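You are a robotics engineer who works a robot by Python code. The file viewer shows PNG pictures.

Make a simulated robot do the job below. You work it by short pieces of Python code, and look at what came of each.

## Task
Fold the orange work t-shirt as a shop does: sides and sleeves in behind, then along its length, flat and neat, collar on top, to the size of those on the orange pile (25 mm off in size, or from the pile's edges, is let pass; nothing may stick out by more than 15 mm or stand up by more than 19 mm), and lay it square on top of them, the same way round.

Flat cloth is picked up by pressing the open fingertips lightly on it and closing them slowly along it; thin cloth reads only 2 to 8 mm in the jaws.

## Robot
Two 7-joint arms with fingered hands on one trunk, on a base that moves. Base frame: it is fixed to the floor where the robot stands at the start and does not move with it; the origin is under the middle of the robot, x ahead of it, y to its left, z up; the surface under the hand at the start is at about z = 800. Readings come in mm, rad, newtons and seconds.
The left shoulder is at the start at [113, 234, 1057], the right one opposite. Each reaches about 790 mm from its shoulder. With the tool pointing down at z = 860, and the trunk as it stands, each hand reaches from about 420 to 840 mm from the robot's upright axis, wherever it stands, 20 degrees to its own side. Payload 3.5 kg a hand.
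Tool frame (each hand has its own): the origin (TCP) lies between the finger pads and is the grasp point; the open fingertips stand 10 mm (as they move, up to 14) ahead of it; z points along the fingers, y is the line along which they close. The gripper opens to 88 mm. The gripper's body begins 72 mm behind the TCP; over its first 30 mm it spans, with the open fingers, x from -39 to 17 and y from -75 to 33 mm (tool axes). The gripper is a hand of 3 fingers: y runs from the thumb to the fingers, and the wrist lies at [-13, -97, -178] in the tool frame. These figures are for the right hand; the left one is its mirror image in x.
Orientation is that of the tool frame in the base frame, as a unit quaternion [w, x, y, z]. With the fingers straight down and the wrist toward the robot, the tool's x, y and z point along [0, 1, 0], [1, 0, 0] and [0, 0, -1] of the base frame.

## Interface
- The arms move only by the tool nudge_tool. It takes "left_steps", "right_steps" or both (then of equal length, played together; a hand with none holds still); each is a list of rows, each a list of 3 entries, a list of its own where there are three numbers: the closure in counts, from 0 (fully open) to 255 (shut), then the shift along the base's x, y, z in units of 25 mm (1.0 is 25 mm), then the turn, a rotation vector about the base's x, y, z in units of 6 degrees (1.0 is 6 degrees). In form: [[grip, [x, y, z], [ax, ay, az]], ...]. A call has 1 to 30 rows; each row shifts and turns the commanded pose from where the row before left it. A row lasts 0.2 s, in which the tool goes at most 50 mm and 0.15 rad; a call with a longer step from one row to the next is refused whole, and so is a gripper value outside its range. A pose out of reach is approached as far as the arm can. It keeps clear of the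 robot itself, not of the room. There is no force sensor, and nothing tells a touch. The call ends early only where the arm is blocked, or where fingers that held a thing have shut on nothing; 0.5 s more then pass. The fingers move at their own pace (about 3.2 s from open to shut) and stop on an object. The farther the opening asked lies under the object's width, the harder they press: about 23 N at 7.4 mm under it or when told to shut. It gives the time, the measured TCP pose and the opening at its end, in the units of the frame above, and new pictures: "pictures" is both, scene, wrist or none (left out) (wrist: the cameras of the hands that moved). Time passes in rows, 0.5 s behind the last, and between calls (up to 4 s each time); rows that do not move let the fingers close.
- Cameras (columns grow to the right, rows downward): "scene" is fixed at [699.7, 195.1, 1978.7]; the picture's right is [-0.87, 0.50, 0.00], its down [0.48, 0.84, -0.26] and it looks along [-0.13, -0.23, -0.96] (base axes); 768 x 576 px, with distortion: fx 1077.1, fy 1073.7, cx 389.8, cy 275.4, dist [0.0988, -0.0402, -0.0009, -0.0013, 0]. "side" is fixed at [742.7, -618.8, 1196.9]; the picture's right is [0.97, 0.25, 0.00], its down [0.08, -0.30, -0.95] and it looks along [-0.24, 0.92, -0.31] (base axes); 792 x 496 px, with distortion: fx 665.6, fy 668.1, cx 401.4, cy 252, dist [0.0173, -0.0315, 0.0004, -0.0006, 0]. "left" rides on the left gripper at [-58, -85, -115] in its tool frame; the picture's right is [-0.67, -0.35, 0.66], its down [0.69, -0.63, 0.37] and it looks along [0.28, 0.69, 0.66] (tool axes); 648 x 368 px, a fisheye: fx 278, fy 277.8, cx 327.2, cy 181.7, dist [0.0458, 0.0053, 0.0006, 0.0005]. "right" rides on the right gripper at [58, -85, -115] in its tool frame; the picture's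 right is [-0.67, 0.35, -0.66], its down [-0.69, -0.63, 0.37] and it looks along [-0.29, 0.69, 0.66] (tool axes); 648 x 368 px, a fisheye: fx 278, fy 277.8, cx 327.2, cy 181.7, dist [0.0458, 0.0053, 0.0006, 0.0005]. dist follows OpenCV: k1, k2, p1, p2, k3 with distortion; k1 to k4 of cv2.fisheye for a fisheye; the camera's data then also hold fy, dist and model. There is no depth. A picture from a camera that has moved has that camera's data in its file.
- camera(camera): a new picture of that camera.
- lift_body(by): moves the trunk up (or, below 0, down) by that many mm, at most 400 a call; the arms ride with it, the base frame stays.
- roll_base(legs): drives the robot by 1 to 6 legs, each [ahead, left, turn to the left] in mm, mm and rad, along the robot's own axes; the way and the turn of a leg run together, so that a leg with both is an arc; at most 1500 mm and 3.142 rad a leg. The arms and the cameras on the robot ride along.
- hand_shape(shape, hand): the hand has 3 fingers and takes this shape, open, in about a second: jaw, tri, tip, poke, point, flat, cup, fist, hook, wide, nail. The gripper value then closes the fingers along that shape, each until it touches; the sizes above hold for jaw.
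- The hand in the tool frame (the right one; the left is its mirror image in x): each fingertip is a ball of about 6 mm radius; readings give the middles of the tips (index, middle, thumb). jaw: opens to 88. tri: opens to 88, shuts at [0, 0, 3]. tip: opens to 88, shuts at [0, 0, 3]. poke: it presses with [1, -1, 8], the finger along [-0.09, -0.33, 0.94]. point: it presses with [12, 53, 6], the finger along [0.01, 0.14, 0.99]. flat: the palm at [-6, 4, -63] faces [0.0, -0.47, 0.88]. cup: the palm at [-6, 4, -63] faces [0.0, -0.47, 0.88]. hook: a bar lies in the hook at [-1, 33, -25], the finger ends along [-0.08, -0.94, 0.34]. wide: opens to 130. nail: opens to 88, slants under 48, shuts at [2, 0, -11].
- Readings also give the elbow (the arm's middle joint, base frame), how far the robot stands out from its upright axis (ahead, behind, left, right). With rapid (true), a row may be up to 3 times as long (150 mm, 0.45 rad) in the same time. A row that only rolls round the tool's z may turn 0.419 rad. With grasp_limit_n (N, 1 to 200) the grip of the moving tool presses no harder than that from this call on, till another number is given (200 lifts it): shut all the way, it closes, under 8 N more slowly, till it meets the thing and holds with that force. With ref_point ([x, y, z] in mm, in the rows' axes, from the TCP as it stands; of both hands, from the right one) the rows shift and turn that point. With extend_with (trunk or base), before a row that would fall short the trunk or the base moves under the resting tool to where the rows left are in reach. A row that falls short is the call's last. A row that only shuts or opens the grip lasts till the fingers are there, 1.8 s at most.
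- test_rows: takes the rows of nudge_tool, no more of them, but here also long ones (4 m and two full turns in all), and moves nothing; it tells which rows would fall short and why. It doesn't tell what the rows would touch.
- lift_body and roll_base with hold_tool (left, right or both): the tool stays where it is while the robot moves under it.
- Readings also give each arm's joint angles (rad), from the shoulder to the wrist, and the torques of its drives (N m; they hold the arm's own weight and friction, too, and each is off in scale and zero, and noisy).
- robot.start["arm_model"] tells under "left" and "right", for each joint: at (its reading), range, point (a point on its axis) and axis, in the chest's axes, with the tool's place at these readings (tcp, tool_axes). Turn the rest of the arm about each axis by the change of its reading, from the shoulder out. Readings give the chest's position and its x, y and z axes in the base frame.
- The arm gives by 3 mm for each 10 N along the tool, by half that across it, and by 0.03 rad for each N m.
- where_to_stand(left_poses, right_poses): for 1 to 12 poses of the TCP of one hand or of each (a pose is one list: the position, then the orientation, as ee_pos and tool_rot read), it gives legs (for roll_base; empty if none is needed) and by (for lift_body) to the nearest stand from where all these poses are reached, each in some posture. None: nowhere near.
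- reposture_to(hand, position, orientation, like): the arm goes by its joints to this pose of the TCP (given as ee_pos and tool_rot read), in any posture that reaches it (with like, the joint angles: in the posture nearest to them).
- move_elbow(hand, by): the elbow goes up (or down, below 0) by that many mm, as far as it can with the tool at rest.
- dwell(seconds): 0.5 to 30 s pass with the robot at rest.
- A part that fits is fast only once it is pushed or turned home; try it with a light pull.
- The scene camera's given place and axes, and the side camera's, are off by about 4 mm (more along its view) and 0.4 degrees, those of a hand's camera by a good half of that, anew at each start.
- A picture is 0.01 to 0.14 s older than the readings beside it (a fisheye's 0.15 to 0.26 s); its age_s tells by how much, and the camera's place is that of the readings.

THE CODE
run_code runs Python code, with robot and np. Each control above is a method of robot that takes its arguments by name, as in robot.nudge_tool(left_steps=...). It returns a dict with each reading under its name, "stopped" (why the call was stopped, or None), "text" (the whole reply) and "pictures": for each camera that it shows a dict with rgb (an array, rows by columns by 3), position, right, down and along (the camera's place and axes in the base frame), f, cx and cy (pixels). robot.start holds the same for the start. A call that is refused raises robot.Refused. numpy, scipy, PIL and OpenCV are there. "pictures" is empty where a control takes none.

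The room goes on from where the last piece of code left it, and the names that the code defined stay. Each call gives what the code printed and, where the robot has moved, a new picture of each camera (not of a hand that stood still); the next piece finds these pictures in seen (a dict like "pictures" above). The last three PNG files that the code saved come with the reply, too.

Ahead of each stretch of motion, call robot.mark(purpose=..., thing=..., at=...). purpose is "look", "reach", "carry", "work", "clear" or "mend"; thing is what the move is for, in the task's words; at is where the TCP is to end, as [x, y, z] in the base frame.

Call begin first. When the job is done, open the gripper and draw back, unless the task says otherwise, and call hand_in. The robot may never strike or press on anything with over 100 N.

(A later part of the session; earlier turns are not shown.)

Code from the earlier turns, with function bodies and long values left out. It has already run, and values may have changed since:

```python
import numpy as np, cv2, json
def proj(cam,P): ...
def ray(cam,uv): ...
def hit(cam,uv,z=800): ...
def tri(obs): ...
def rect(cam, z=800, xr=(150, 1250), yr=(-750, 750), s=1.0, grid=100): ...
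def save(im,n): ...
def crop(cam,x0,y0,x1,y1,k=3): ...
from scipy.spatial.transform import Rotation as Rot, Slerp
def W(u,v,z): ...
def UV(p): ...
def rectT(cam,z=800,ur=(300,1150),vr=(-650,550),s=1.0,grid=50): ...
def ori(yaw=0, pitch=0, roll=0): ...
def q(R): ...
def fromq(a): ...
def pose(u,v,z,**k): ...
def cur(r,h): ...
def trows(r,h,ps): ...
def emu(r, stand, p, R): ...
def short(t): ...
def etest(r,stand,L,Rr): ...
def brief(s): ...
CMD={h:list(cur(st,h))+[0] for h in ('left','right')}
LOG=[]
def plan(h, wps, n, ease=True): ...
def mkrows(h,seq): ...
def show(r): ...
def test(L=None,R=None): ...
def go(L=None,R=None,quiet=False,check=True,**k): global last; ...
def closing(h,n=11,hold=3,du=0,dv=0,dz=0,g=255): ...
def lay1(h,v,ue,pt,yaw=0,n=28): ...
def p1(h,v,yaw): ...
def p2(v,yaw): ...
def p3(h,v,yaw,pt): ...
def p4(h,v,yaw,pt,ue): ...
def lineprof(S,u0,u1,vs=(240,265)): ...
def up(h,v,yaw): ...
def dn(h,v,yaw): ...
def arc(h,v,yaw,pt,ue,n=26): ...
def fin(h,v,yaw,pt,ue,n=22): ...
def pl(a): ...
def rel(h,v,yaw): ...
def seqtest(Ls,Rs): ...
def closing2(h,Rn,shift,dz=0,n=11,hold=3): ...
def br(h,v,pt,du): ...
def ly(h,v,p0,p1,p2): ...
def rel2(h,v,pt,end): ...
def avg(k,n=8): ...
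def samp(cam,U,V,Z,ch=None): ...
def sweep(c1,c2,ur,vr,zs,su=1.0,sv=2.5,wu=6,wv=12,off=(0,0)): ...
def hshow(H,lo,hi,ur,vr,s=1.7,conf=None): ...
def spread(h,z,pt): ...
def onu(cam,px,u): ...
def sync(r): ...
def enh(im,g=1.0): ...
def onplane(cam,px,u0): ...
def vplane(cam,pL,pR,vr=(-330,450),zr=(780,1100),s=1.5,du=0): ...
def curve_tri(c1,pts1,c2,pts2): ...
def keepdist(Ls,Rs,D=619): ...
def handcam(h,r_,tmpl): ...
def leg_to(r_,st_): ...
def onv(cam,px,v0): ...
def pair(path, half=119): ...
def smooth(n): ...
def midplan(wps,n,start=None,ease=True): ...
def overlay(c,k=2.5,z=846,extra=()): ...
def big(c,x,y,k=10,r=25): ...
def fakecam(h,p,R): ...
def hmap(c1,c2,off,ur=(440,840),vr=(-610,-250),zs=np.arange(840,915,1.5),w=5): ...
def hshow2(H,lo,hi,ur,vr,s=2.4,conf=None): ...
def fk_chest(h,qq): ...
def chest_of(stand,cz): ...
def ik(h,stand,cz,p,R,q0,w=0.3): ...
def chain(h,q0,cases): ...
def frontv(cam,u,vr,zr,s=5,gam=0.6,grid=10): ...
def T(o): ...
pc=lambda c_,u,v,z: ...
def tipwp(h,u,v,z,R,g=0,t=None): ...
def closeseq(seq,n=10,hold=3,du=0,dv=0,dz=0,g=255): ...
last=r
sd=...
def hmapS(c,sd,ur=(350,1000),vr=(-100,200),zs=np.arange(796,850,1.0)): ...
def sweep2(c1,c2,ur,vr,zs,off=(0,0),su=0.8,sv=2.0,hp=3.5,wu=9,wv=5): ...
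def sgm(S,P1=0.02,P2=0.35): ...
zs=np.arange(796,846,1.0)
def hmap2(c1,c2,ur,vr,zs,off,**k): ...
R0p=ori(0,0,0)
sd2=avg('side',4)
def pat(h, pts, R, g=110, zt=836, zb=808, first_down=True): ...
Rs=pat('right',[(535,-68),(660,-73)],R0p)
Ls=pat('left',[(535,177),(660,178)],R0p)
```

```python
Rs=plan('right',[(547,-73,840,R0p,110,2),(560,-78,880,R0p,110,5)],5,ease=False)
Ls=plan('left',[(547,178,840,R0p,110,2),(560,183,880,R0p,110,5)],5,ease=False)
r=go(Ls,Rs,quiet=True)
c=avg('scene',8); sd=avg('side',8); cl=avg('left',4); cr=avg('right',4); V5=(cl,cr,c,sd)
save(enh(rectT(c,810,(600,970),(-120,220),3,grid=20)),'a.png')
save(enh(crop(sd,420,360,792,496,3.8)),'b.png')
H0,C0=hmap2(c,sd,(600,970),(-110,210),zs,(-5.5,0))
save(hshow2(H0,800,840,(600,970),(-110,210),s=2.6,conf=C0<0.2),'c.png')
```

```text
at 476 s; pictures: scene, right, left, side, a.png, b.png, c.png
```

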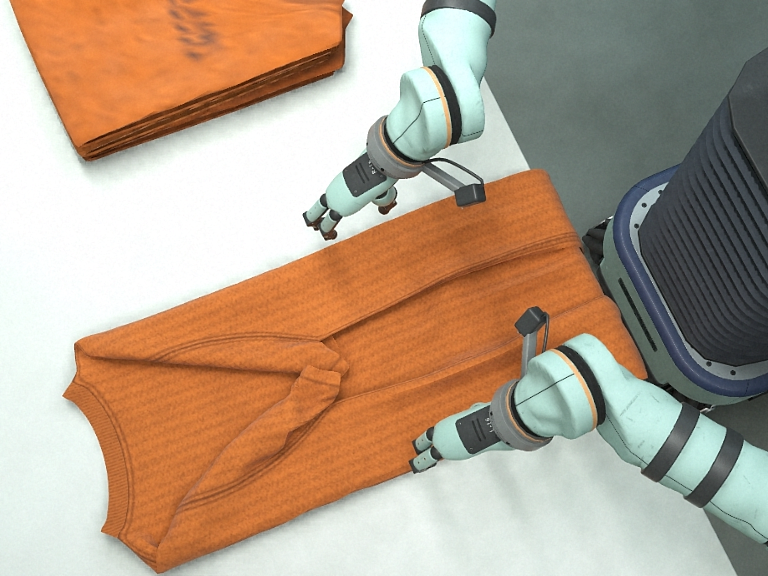

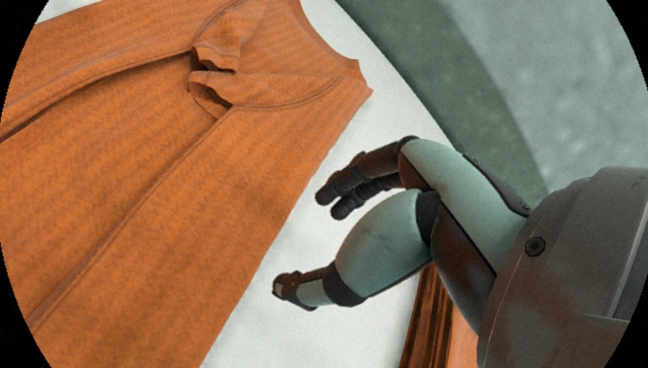

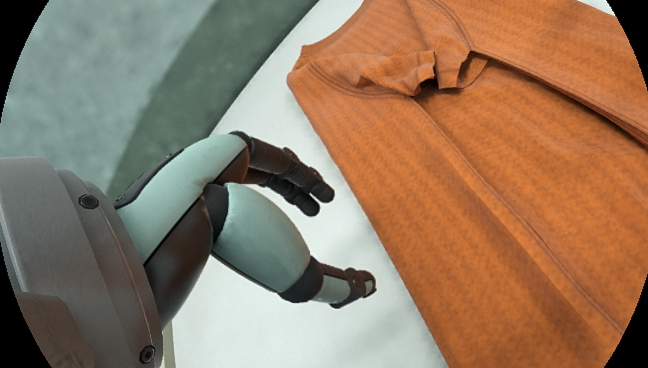

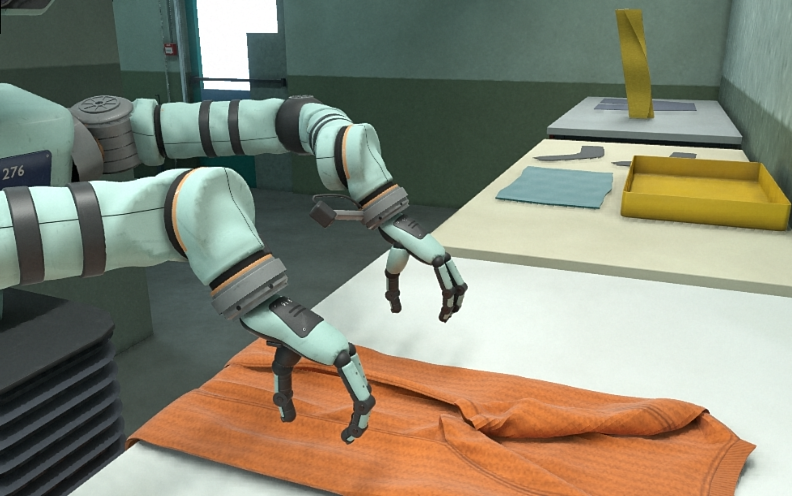

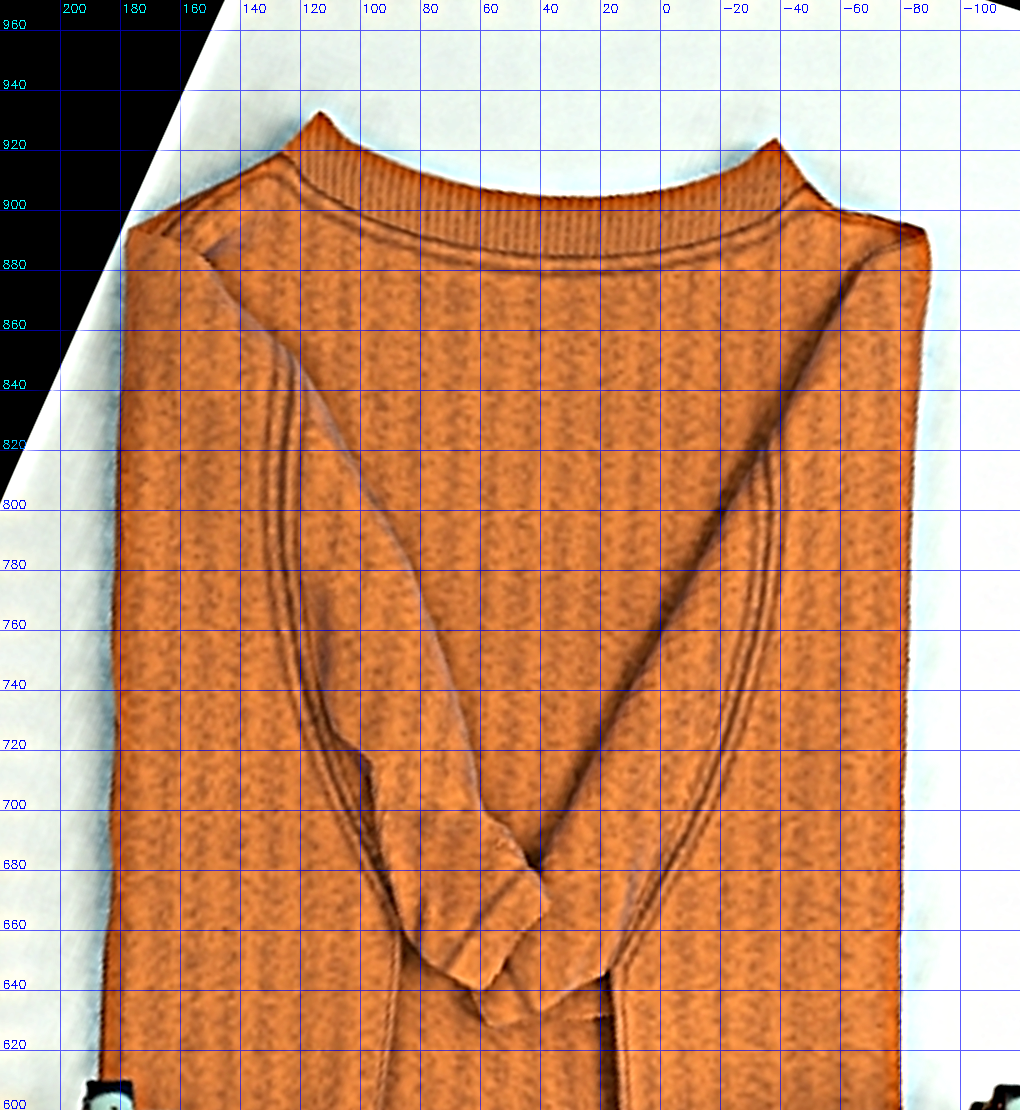

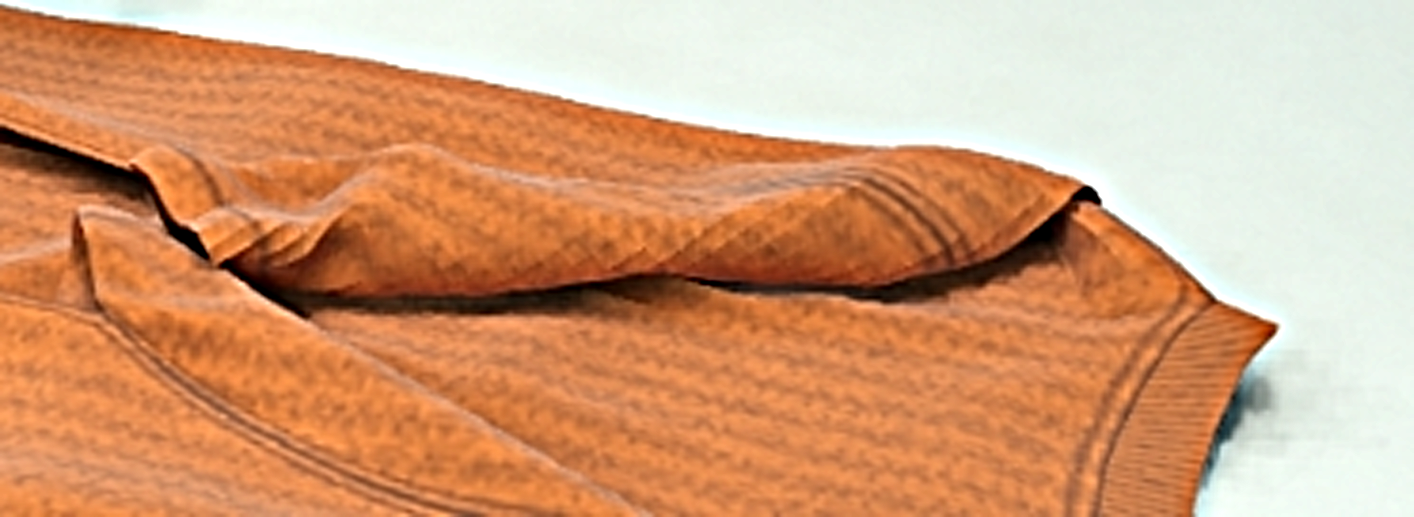

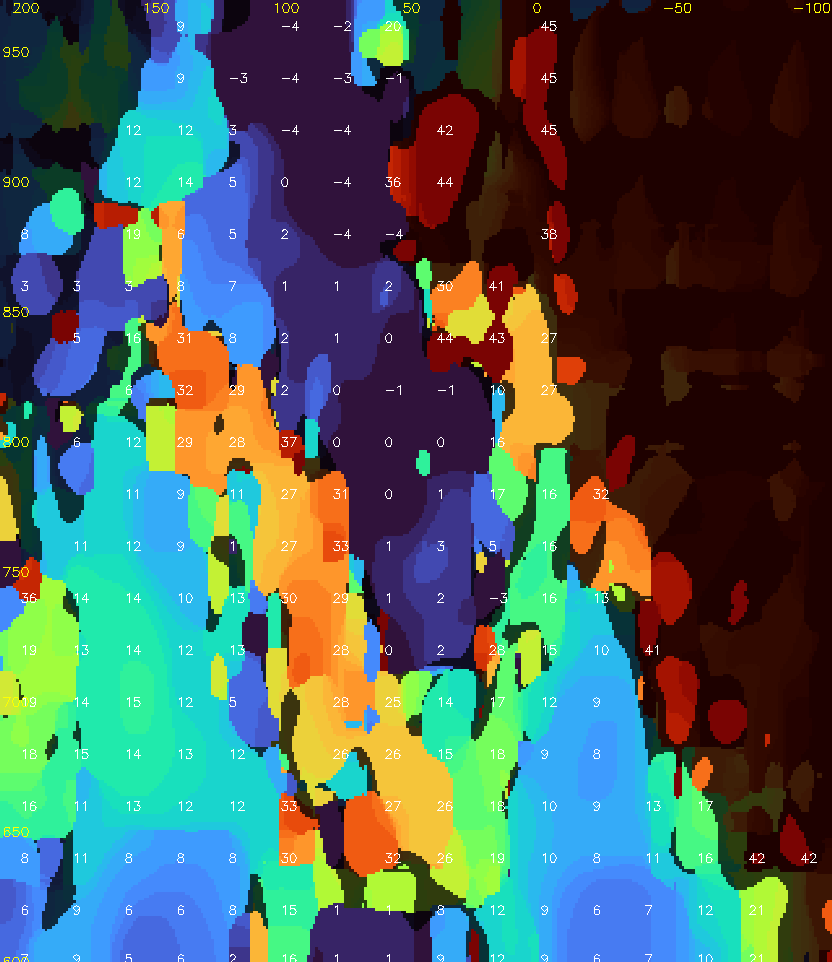

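```python
for z_ in (790,770,740): print(z_,UV(hit(c,np.array([[546,170.],[582,240],[620,310],[648,378]]),z_)).round(0)[:,:2].tolist())
for ub in (80,90):
    St=(ub,48,0)
    chain('right',last['right_joint angles'],[(St,1044,(875,-66,807,0,0,0)),(St,1044,(885,-66,807,0,0,0))])
    chain('left',last['left_joint angles'],[(St,1044,(875,156,807,0,0,0)),(St,1044,(820,120,810,25,0,0)),(St,1044,(675,62,810,20,0,0))])
```

```text
790 [[324.0, -71.0], [323.0, 23.0], [321.0, 115.0], [328.0, 197.0]]
770 [[318.0, -77.0], [317.0, 19.0], [315.0, 112.0], [322.0, 196.0]]
740 [[309.0, -85.0], [308.0, 13.0], [306.0, 109.0], [313.0, 194.0]]
r (80, 48, 0) 1044 (875, -66, 807, 0, 0, 0) [ 1.77  0.27 -1.44  0.2   1.73 -0.96  0.64] 2.2 [ 494. -131. 1017.]
r (80, 48, 0) 1044 (885, -66, 807, 0, 0, 0) [ 1.77  0.27 -1.56  0.2   1.83 -0.91  0.63] 9.8 [ 495. -132. 1016.]
l (80, 48, 0) 1044 (875, 156, 807, 0, 0, 0) [ 1.77  0.26 -1.47  0.2   1.75 -0.96  0.65] 3.1 [ 494.  224. 1017.]
l (80, 48, 0) 1044 (820, 120, 810, 25, 0, 0) [ 1.83  0.04 -1.32  0.04  1.43 -1.31  1.33] 17.2 [ 473.  157. 1020.]
l (80, 48, 0) 1044 (675, 62, 810, 20, 0, 0) [ 1.88  0.57 -1.61  1.58  1.54 -1.7   2.4 ] 0.0 [ 500.  304. 1072.]
r (90, 48, 0) 1044 (875, -66, 807, 0, 0, 0) [ 1.71  0.4  -1.26  0.5   1.46 -1.05  0.86] 0.0 [ 509. -175. 1015.]
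r (90, 48, 0) 1044 (885, -66, 807, 0, 0, 0) [ 1.77  0.27 -1.45  0.2   1.73 -0.96  0.64] 2.2 [ 504. -131. 1017.]
l (90, 48, 0) 1044 (875, 156, 807, 0, 0, 0) [ 1.71  0.38 -1.25  0.47  1.45 -1.06  0.85] 0.0 [ 509.  264. 1015.]
l (90, 48, 0) 1044 (820, 120, 810, 25, 0, 0) [ 1.75  0.43 -1.39  0.88  1.39 -1.5   1.83] 0.0 [ 510.  275. 1026.]
l (90, 48, 0) 1044 (675, 62, 810, 20, 0, 0) [ 1.82  0.58 -1.53  1.62  1.53 -1.79  2.44] 0.0 [ 510.  310. 1058.]
at 476 s; pictures: none, as the robot has not moved
```

```python
robot.mark(purpose='work',thing='orange work t-shirt: press the side folds and sleeves flat',at=W(665,-73,808).tolist())
r=robot.roll_base(legs=[leg_to(last,(92,48,0))]); last=r; LOG.append(r); sync(r); print(UV(np.array([*r['robot x, y, heading'][:2],0])),r['stopped'])
def hop(a,b,zt,n):
    # a,b: (p,R,g); arc over height zt in n rows, ending at b
    pa,pb=UV(a[0]),UV(b[0]); sl=Slerp([0,1],Rot.concatenate([a[1],b[1]])); out=[]
    for i in range(1,n+1):
        t=i/n; f_=np.clip((t-0.12)/0.76,0,1); f_=f_*f_*(3-2*f_)
        zl=pa[2]+(pb[2]-pa[2])*t; bump=max(0,zt-max(pa[2],pb[2]))+0.0
        z_=zl+(zt-zl)*min(1,np.sin(np.pi*t)*1.6) if zt>zl else zl
        out.append((W(*(pa[:2]+(pb[:2]-pa[:2])*f_),z_),sl(f_),a[2]+(b[2]-a[2])*t))
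    return out
def press(seq,h,u,v,yaw,zb,zt,n,g=110,pit=0):
    a=seq[-1] if seq else tuple(CMD[h]); R=ori(yaw,pit)
    return seq+hop(a,(W(u,v,zb+11),R,g),zt,n)+[(W(u,v,zb),R,g)]*2
def pad(Ls,Rs):
    n=max(len(Ls),len(Rs)); return Ls+[Ls[-1]]*(n-len(Ls)),Rs+[Rs[-1]]*(n-len(Rs))
Ls=press([],'left',665,175,0,808,860,6); Rs=press([],'right',665,-72,0,808,860,6)
Ls=press(Ls,'left',619,52,0,812,862,7); Rs=press(Rs,'right',790,-75,0,808,848,7)
Ls=press(Ls,'left',700,72,22,811,860,7); Rs=Rs+hop(Rs[-1],(W(790,-160,870),ori(0,0),110),872,7)
Ls,Rs=pad(Ls,Rs); print(len(Ls))
r=go(Ls,Rs)
```

```text
[85.82656551 47.92390482  0.        ] None
26
left uvz [699.1  71.6 814.1] err [-0.9 -0.4  3.1] rot [ 0.2 -0.1  0.1] w 50.1 tips [[-5.5, 31.2, 3.7], [9.7, 30.8, 3.3], [-0.2, -32.0, 2.4]] 
   q [1.796, 0.578, -1.473, 1.536, 1.52, -1.819, 2.381] tq [16.46, 1.85, 2.64, 0.4, 0.68, 0.14, 0.04]
right uvz [ 789.1 -160.2  871. ] err [-0.9 -0.2  1. ] rot [ 0.   0.  -0.1] w 50.6 tips [[5.7, 31.1, 2.8], [-9.2, 30.6, 2.8], [-0.3, -32.1, 2.8]] 
   q [1.648, 1.012, -1.236, 1.408, 1.484, -1.295, 1.236] tq [15.98, 4.84, 5.69, -1.19, -0.27, 0.05, -0.01]
t 484.0 stopped None chest [149.8, 31.9, 1042.9] base [90.5, 37.9, -0.119]
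at 484 s; pictures: scene, right, left, side
```

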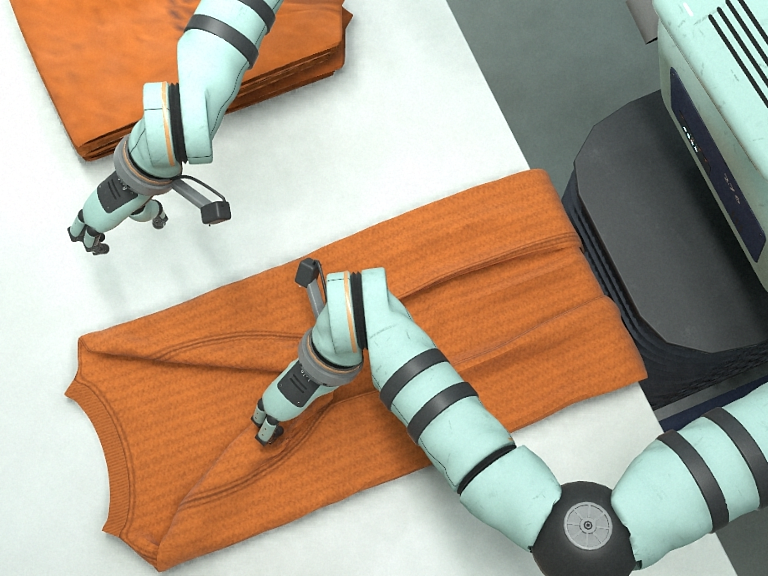

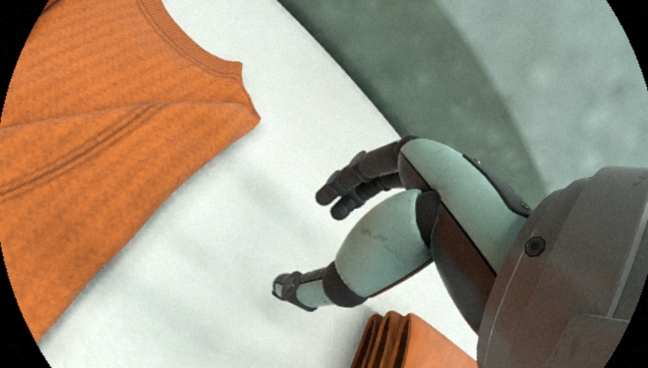

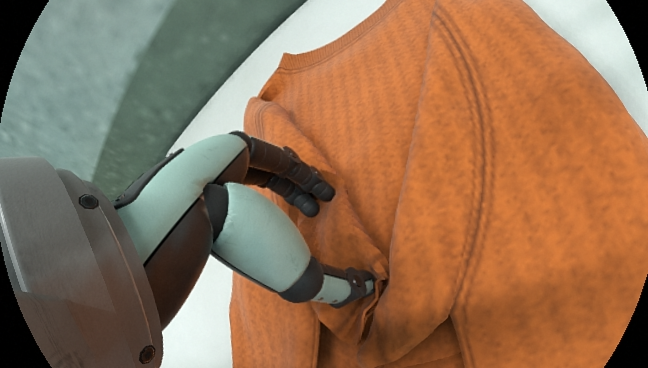

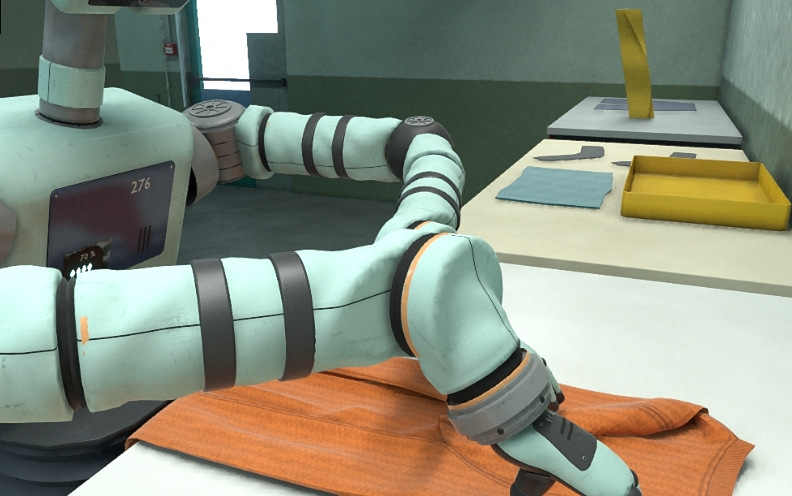

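```python
Ls=press([],'left',812,118,20,810,858,7); Rs=[tuple(CMD['right'])]*6
Ls=press(Ls,'left',790,173,0,808,856,7); Rs=press(Rs,'right',815,-40,-24,809,872,10)
Ls=Ls+hop(Ls[-1],(W(830,235,890),ori(0,0),110),890,8); Rs=Rs+[Rs[-1]]*0
Rs=press(Rs,'right',715,14,-22,809,850,8)
Ls,Rs=pad(Ls,Rs); print(len(Ls))
r=go(Ls,Rs)
if r:
    Rs=hop(tuple(CMD['right']),(W(840,-110,890),ori(0,0),130),890,9)
    r=go(None,Rs)
    c=avg('scene',8); sd=avg('side',8); cl=avg('left',4); cr=avg('right',4); V6=(cl,cr,c,sd)
    save(enh(rectT(c,808,(300,970),(-120,220),1.7,grid=20)),'a.png')
```

```text
28
Traceback (most recent call last):
  File "code209", line 7, in <module>
    r=go(Ls,Rs)
  File "code9", line 44, in go
    r=robot.nudge_tool(**kw,**k)
Refused: row 19 steps farther than a row can; nothing moved
at 485 s; pictures: scene, side
```

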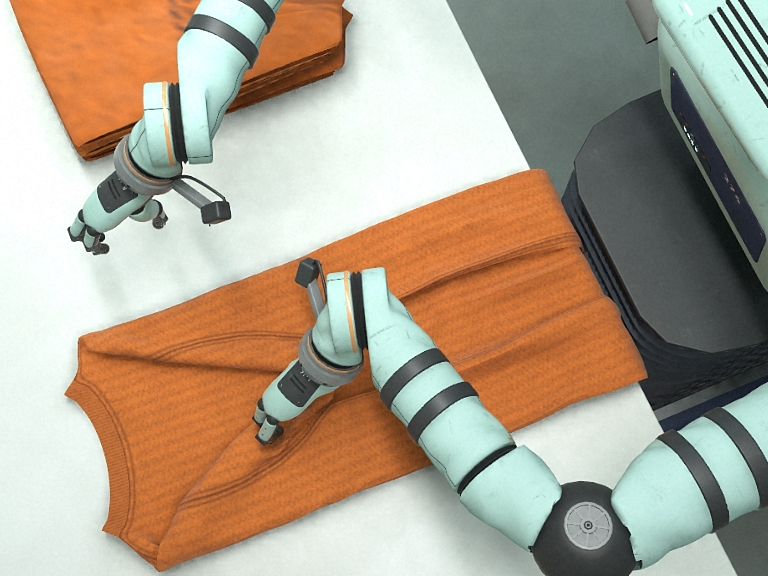

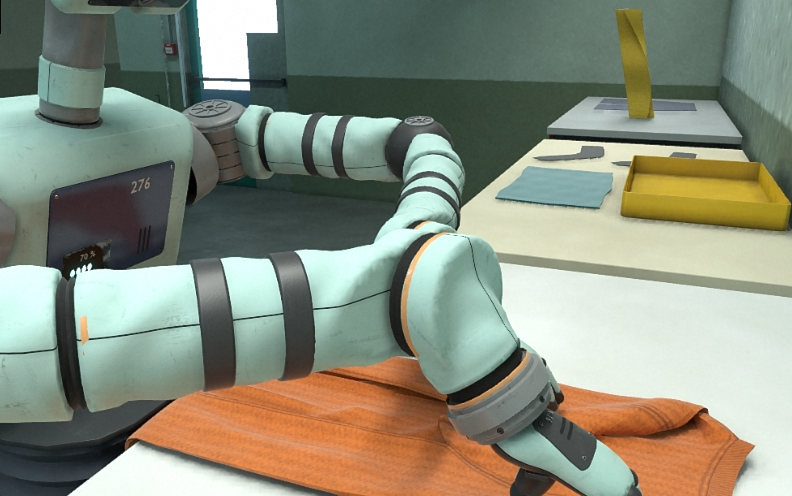

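```python
_hop=hop
def hop(a,b,zt,n):
    out=_hop(a,b,zt,n); z=np.array([UV(a[0])[2]]+[o[0][2] for o in out])
    for i in range(1,len(z)-1): z[i]=min(z[i],z[i-1]+26)
    for i in range(len(z)-2,0,-1): z[i]=min(z[i],z[i+1]+24)
    return [(np.array([o[0][0],o[0][1],zz]),o[1],o[2]) for o,zz in zip(out,z[1:])]
Ls=press([],'left',812,118,20,810,858,7); Rs=[tuple(CMD['right'])]*6
Ls=press(Ls,'left',790,173,0,808,856,7); Rs=press(Rs,'right',815,-40,-24,809,872,10)
Ls=Ls+hop(Ls[-1],(W(830,235,890),ori(0,0),110),890,8)
Rs=press(Rs,'right',715,14,-22,809,850,8)
Ls,Rs=pad(Ls,Rs); print(len(Ls))
r=go(Ls,Rs)
if r:
    Rs=hop(tuple(CMD['right']),(W(840,-110,890),ori(0,0),130),890,9)
    r=go(None,Rs)
    c=avg('scene',8); sd=avg('side',8); cl=avg('left',4); cr=avg('right',4); V6=(cl,cr,c,sd)
    save(enh(rectT(c,808,(300,970),(-120,220),1.7,grid=20)),'a.png')
```

```text
28
left uvz [828.8 235.7 890.6] err [-1.2  0.7  0.6] rot [0.  0.  0.2] w 49.9 tips [[-5.5, 31.2, 3.7], [9.7, 30.8, 3.3], [-0.2, -32.0, 2.4]] 
   q [1.71, 0.862, -1.216, 1.147, 1.524, -1.307, 1.119] tq [22.78, 2.72, 3.51, 0.09, -0.14, 0.1, 0.06]
right uvz [714.8  15.9 814.2] err [-0.2  1.9  5.2] rot [-0.4 -0.2  0.1] w 50.4 tips [[5.7, 31.1, 2.8], [-9.2, 30.6, 2.8], [-0.3, -32.1, 2.8]] 
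   q [1.784, 0.578, -1.463, 1.475, 1.487, -1.77, 2.292] tq [10.95, 2.63, 2.39, -0.54, 0.66, 0.39, -0.01]
t 490.8 stopped None chest [149.1, 33.6, 1043.8] base [90.5, 37.9, -0.119]
left uvz [829.  235.3 890.8] err [-1.   0.3  0.8] rot [0.  0.  0.2] w 49.9 tips [[-5.5, 31.2, 3.7], [9.7, 30.8, 3.3], [-0.2, -32.0, 2.4]] 
   q [1.712, 0.867, -1.216, 1.157, 1.525, -1.312, 1.126] tq [22.48, 2.91, 3.76, 0.27, -0.15, 0.06, 0.04]
right uvz [ 839.3 -109.6  891.2] err [-0.7  0.4  1.2] rot [-0.1  0.2 -0.1] w 43.2 tips [[5.0, 28.5, 2.3], [-8.9, 27.8, 3.2], [-0.4, -27.9, 2.7]] 
   q [1.728, 0.75, -1.18, 1.037, 1.501, -1.337, 1.107] tq [16.9, 4.92, 5.05, -0.7, -0.27, 0.13, 0.0]
t 493.6 stopped None chest [150.7, 32.9, 1043.5] base [90.5, 37.9, -0.119]
at 494 s; pictures: scene, right, left, side, a.png
```

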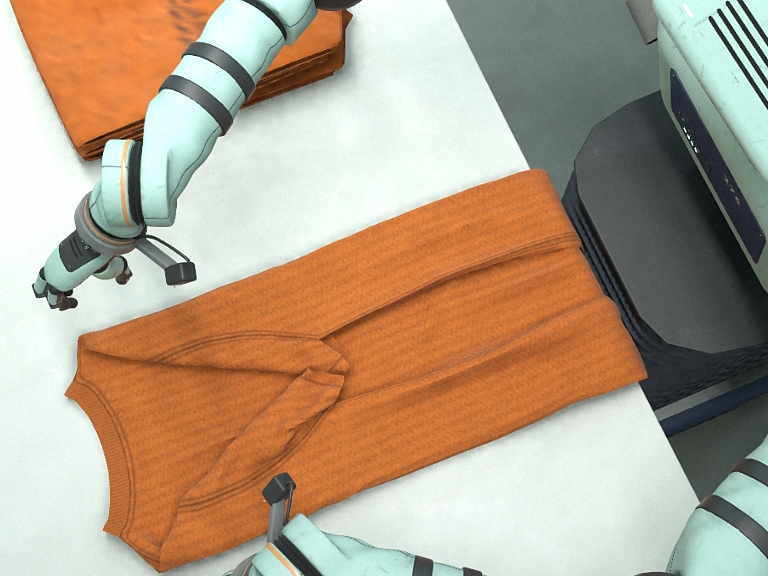

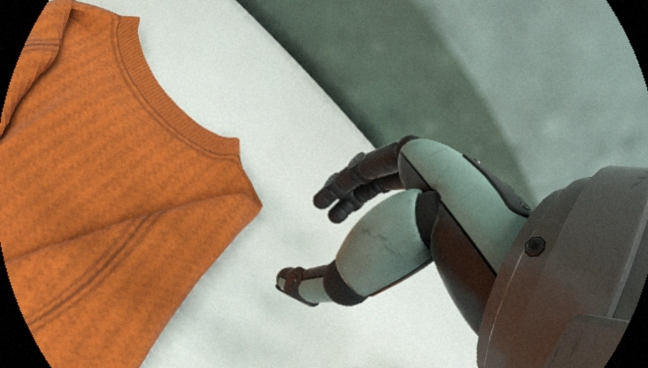

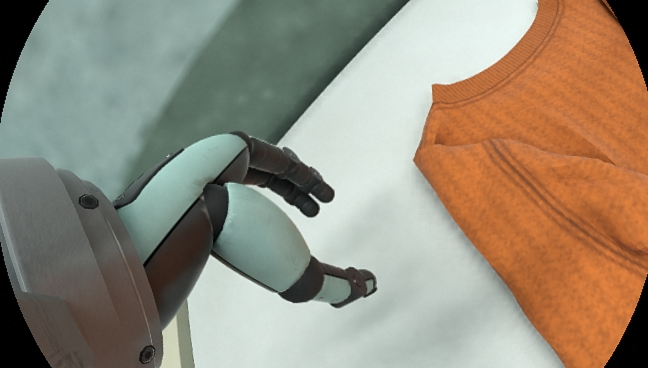

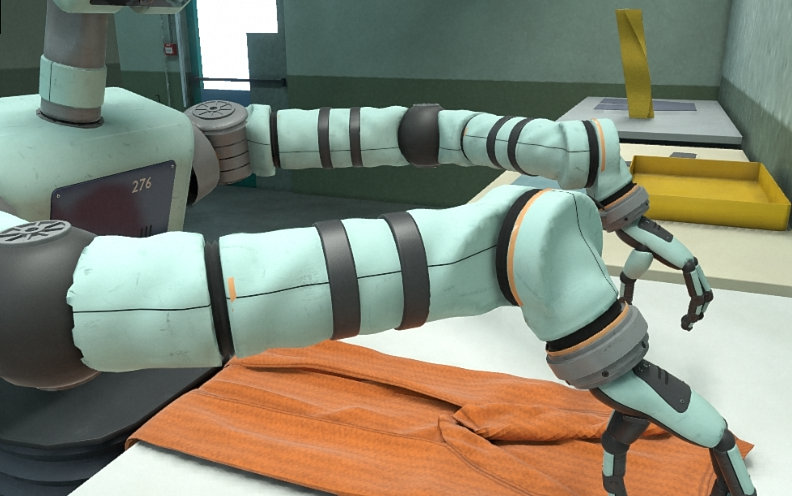

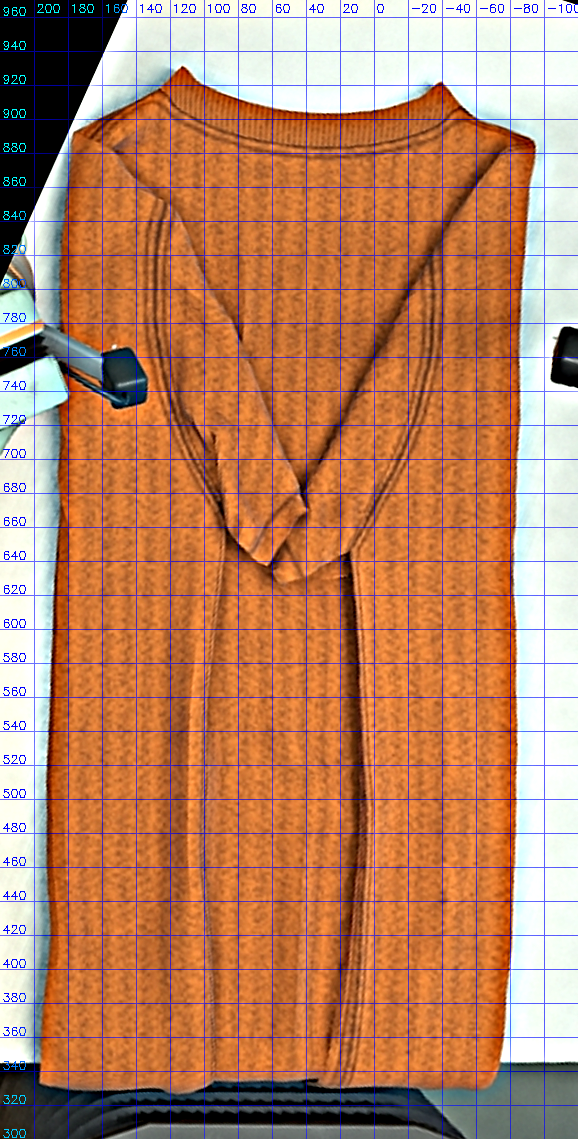

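```python
H1,C1=hmap2(c,sd,(380,900),(-110,210),zs,(-5.5,0))
save(hshow2(H1,800,840,(380,900),(-110,210),s=2.0,conf=C1<0.2),'c.png')
save(np.hstack([enh(rectT(cl,808,(780,950),(80,220),4.5,grid=10)),enh(rectT(cr,808,(780,950),(-130,10),4.5,grid=10))]),'a.png')
save(np.hstack([enh(crop(cl,390,60,620,290,3.2)),enh(crop(cr,60,50,290,280,3.2))]),'b.png')
```

```text
at 494 s; pictures: c.png, a.png, b.png
```

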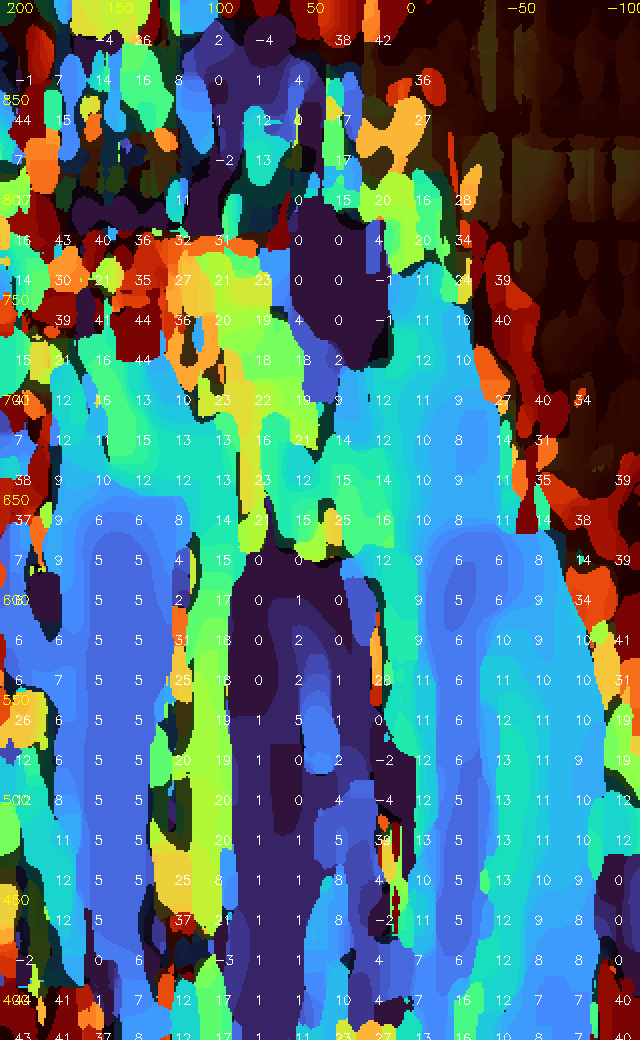

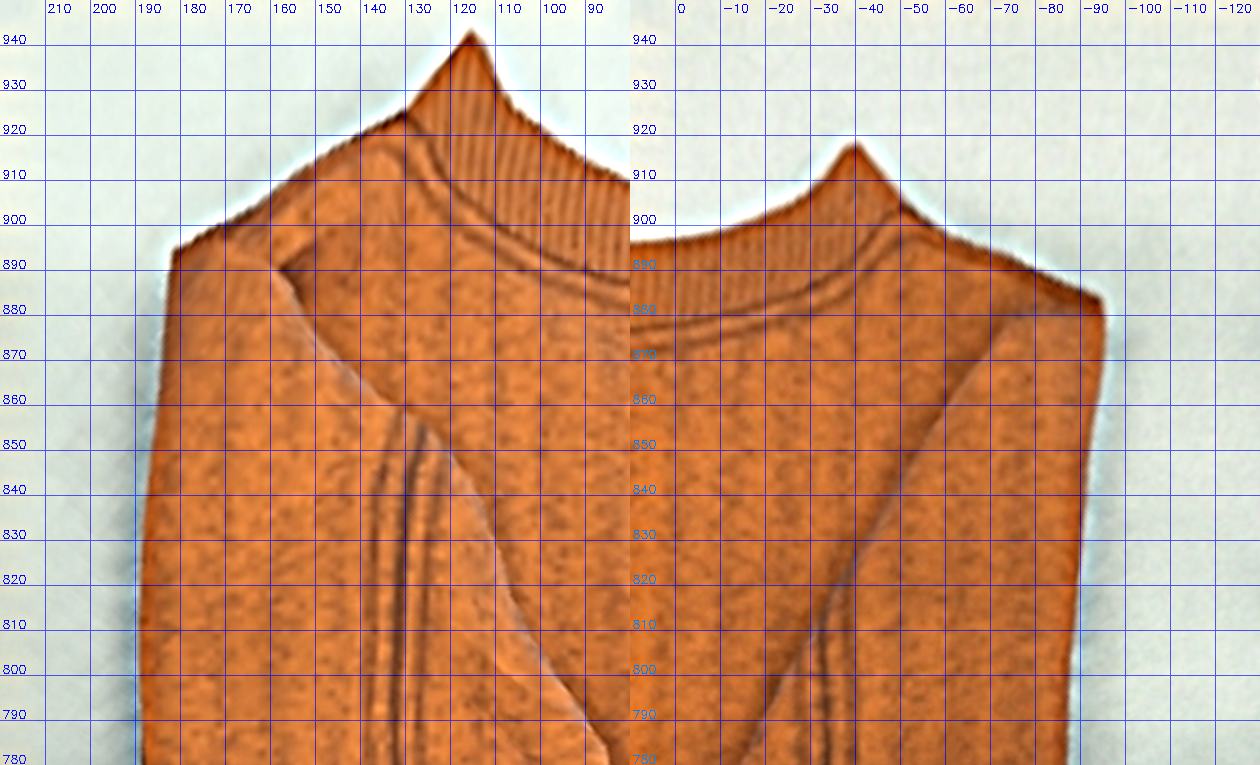

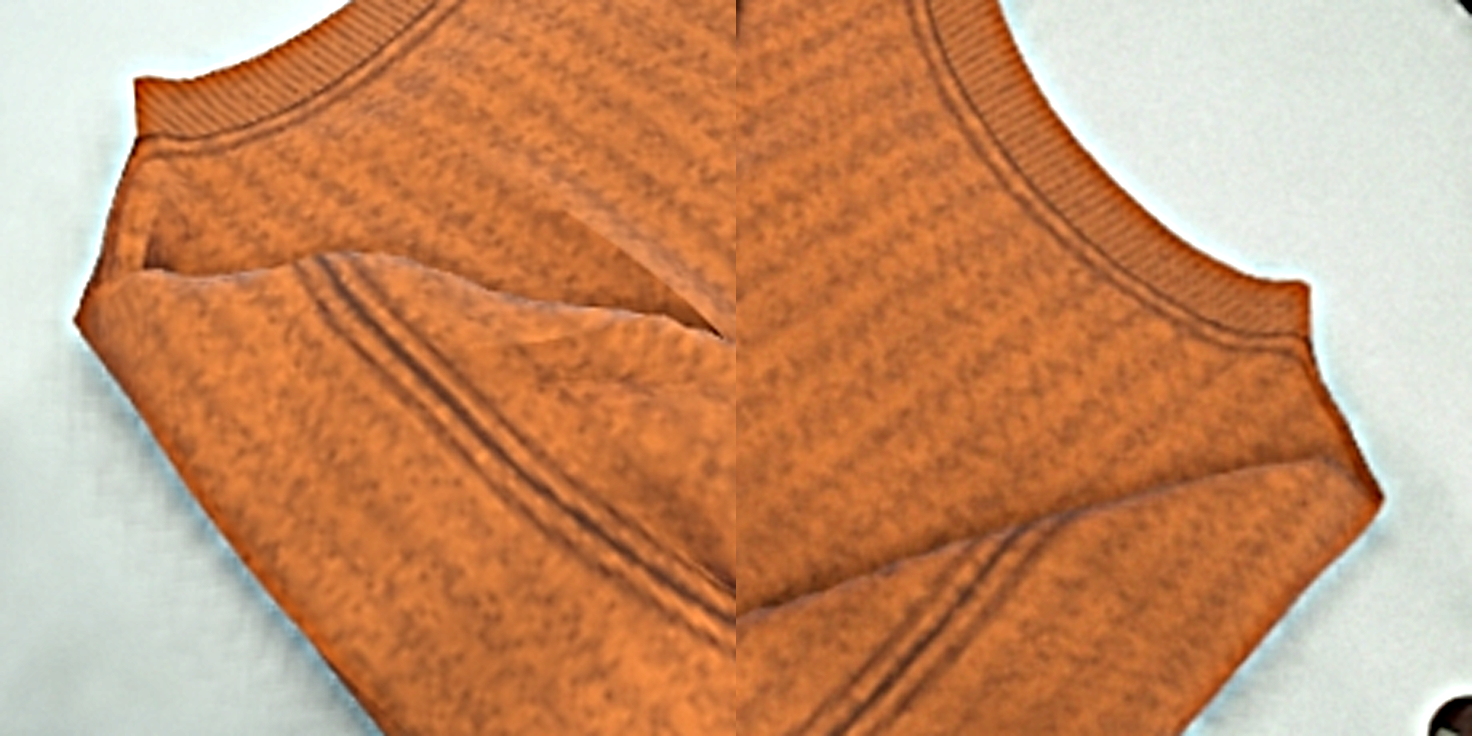

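```python
robot.mark(purpose='reach',thing='orange work t-shirt: both shoulder corners',at=W(880,-77,825).tolist())
r=robot.lift_body(by=-38); last=r; LOG.append(r); sync(r); show(r)
RL,RR=ori(-8,-5),ori(8,-5)
Ls=plan('left',[(870,180,850,ori(-5,-3),160),(887,163,828,RL,172)],8)
Rs=plan('right',[(868,-85,848,ori(5,-3),160),(880,-77,828,RR,172)],8)
print(brief(test(Ls+[(W(887,163,806),RL,172)],Rs+[(W(880,-77,806),RR,172)])))
```

```text
left uvz [827.2 235.3 855.6] err [0. 0. 0.] rot [0. 0. 0.] w 49.9 tips [[-5.5, 31.2, 3.7], [9.7, 30.8, 3.3], [-0.2, -32.0, 2.4]] 
   q [1.583, 0.846, -0.819, 1.285, 1.398, -1.6, 1.183] tq [21.01, 2.91, 3.82, 1.51, -0.24, 0.09, 0.05]
right uvz [ 837.6 -109.8  855.9] err [0. 0. 0.] rot [0. 0. 0.] w 43.2 tips [[5.0, 28.5, 2.3], [-8.9, 27.8, 3.2], [-0.4, -27.9, 2.7]] 
   q [1.602, 0.719, -0.759, 1.185, 1.323, -1.639, 1.162] tq [15.88, 4.74, 4.46, 0.99, -0.32, 0.06, -0.02]
t 494.7 stopped None chest [168.8, 30.8, 998.9] base [90.5, 37.9, -0.119]
every row is in reach |
at 495 s; pictures: scene, right, left, side
```

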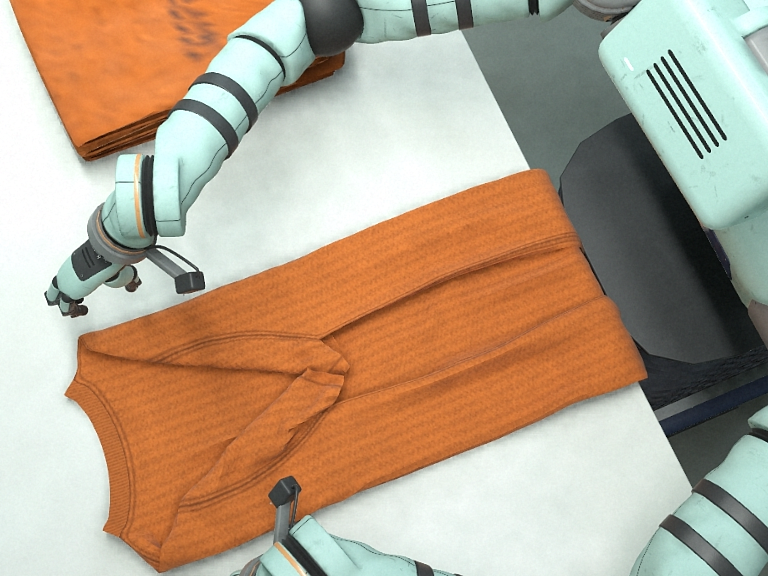

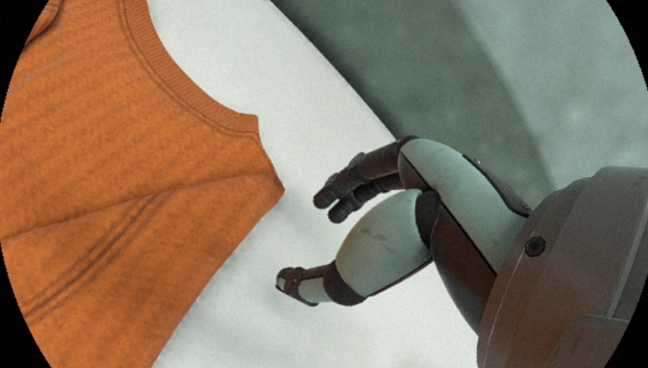

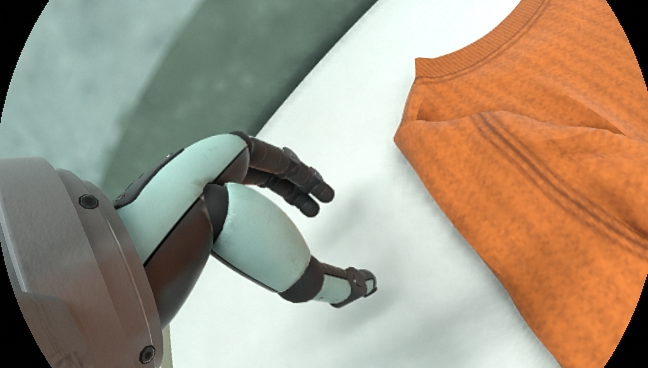

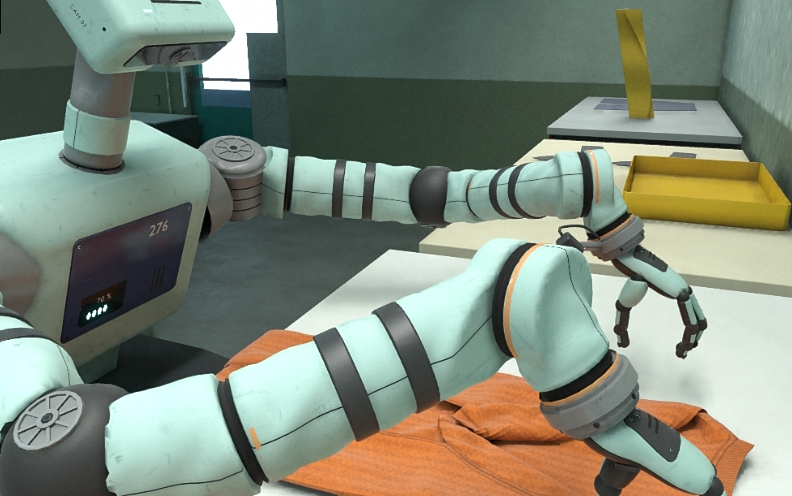

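```python
RL,RR=ori(8,-5),ori(-5,-5)
Ls=plan('left',[(872,182,850,ori(5,-3),160),(891,163,831,RL,172)],8)
Rs=plan('right',[(868,-85,848,ori(-3,-3),160),(882,-77,831,RR,172)],8)
print(brief(test(Ls+[(W(891,163,806),RL,172)],Rs+[(W(882,-77,806),RR,172)])))
r=go(Ls,Rs)
if r:
    print(UV(np.array(r['right_elbow'])),UV(np.array(r['left_elbow'])))
    clB=avg('left',3);crB=avg('right',3)
    for h in ('left','right'):
        p,R=cur(r,h); print(h,[UV(p+R.apply(t)).round(1) for t in r[h+'_fingertips']])
    save(np.hstack([enh(crop(clB,270,130,450,330,4)),enh(crop(crB,200,130,380,330,4))]),'a.png')
    save(np.hstack([enh(rectT(clB,808,(820,950),(100,220),5,grid=10)),enh(rectT(crB,808,(820,950),(-130,-10),5,grid=10))]),'b.png')
```

```text
L rows 8 [row 8: the arm is stretched] 8.0
NOT RUN: left hand would fall short: row 8 (row 8: the arm is stretched; short by 8.0 mm and 0.017 rad; the last pose is in reach with the trunk moved by -50.0 mm) |
at 495 s; pictures: scene, side
```

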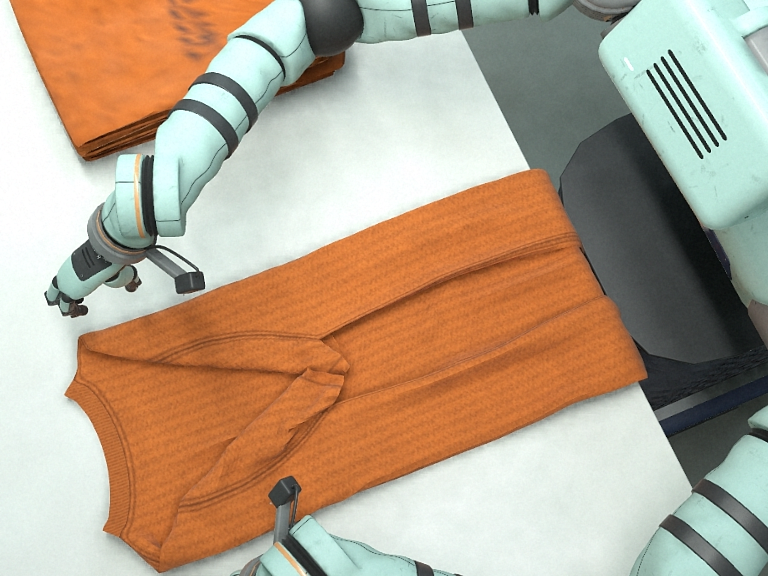

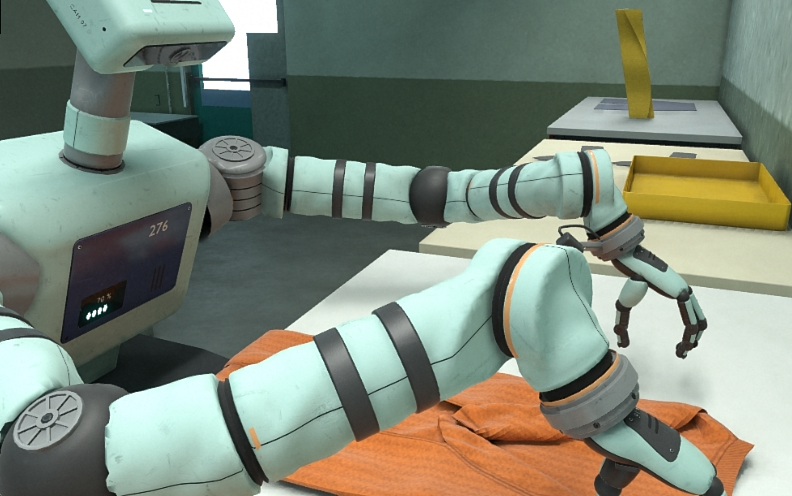

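```python
RL,RR=ori(1,-4),ori(-5,-5)
Ls=plan('left',[(868,182,850,ori(0,-3),140),(885,165,831,RL,140)],8)
Rs=plan('right',[(868,-85,848,ori(-3,-3),160),(882,-77,831,RR,172)],8)
print(brief(test(Ls+[(W(885,165,806),RL,140)],Rs+[(W(882,-77,806),RR,172)])))
r=go(Ls,Rs)
if r:
    print(UV(np.array(r['right_elbow'])),UV(np.array(r['left_elbow'])))
    clB=avg('left',3);crB=avg('right',3)
    for h in ('left','right'):
        p,R=cur(r,h); print(h,[UV(p+R.apply(t)).round(1) for t in r[h+'_fingertips']])
    save(np.hstack([enh(crop(clB,270,130,450,330,4)),enh(crop(crB,200,130,380,330,4))]),'a.png')
    save(np.hstack([enh(rectT(clB,808,(820,950),(100,220),5,grid=10)),enh(rectT(crB,808,(820,950),(-130,-10),5,grid=10))]),'b.png')
```

```text
every row is in reach | 
left uvz [889.6 164.5 828.4] err [ 4.6 -0.5 -2.6] rot [ 0.2 -0.  -0.4] w 39.8 tips [[-5.0, 25.5, 3.2], [9.3, 25.7, 3.1], [0.2, -26.3, 2.3]] 
   q [1.829, 0.41, -0.86, 0.471, 1.309, -1.377, 0.84] tq [24.23, 3.22, 1.71, 2.67, -0.08, 0.2, 0.1]
right uvz [886.7 -76.4 828.3] err [ 4.7  0.6 -2.7] rot [ 0.4 -0.2  0.1] w 29.7 tips [[4.9, 20.0, 3.4], [-8.8, 20.8, 3.0], [0.4, -20.9, 1.8]] 
   q [1.82, 0.4, -0.792, 0.466, 1.248, -1.424, 0.909] tq [18.11, 5.29, 1.92, 1.84, -0.24, 0.17, 0.02]
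t 497.0 stopped None chest [170.5, 30.6, 998.5] base [90.5, 37.9, -0.119]
[ 524.24379465 -166.72565422  992.        ] [526.57818701 263.30289206 994.        ]
left [array([914.9, 159.7, 823.4]), array([914.9, 174. , 823.6]), array([863.2, 164.4, 827.9])]
right [array([906.7, -73.2, 823.3]), array([906.4, -86.9, 823.5]), array([865.9, -74.2, 828.3])]
at 497 s; pictures: scene, right, left, side, a.png, b.png
```

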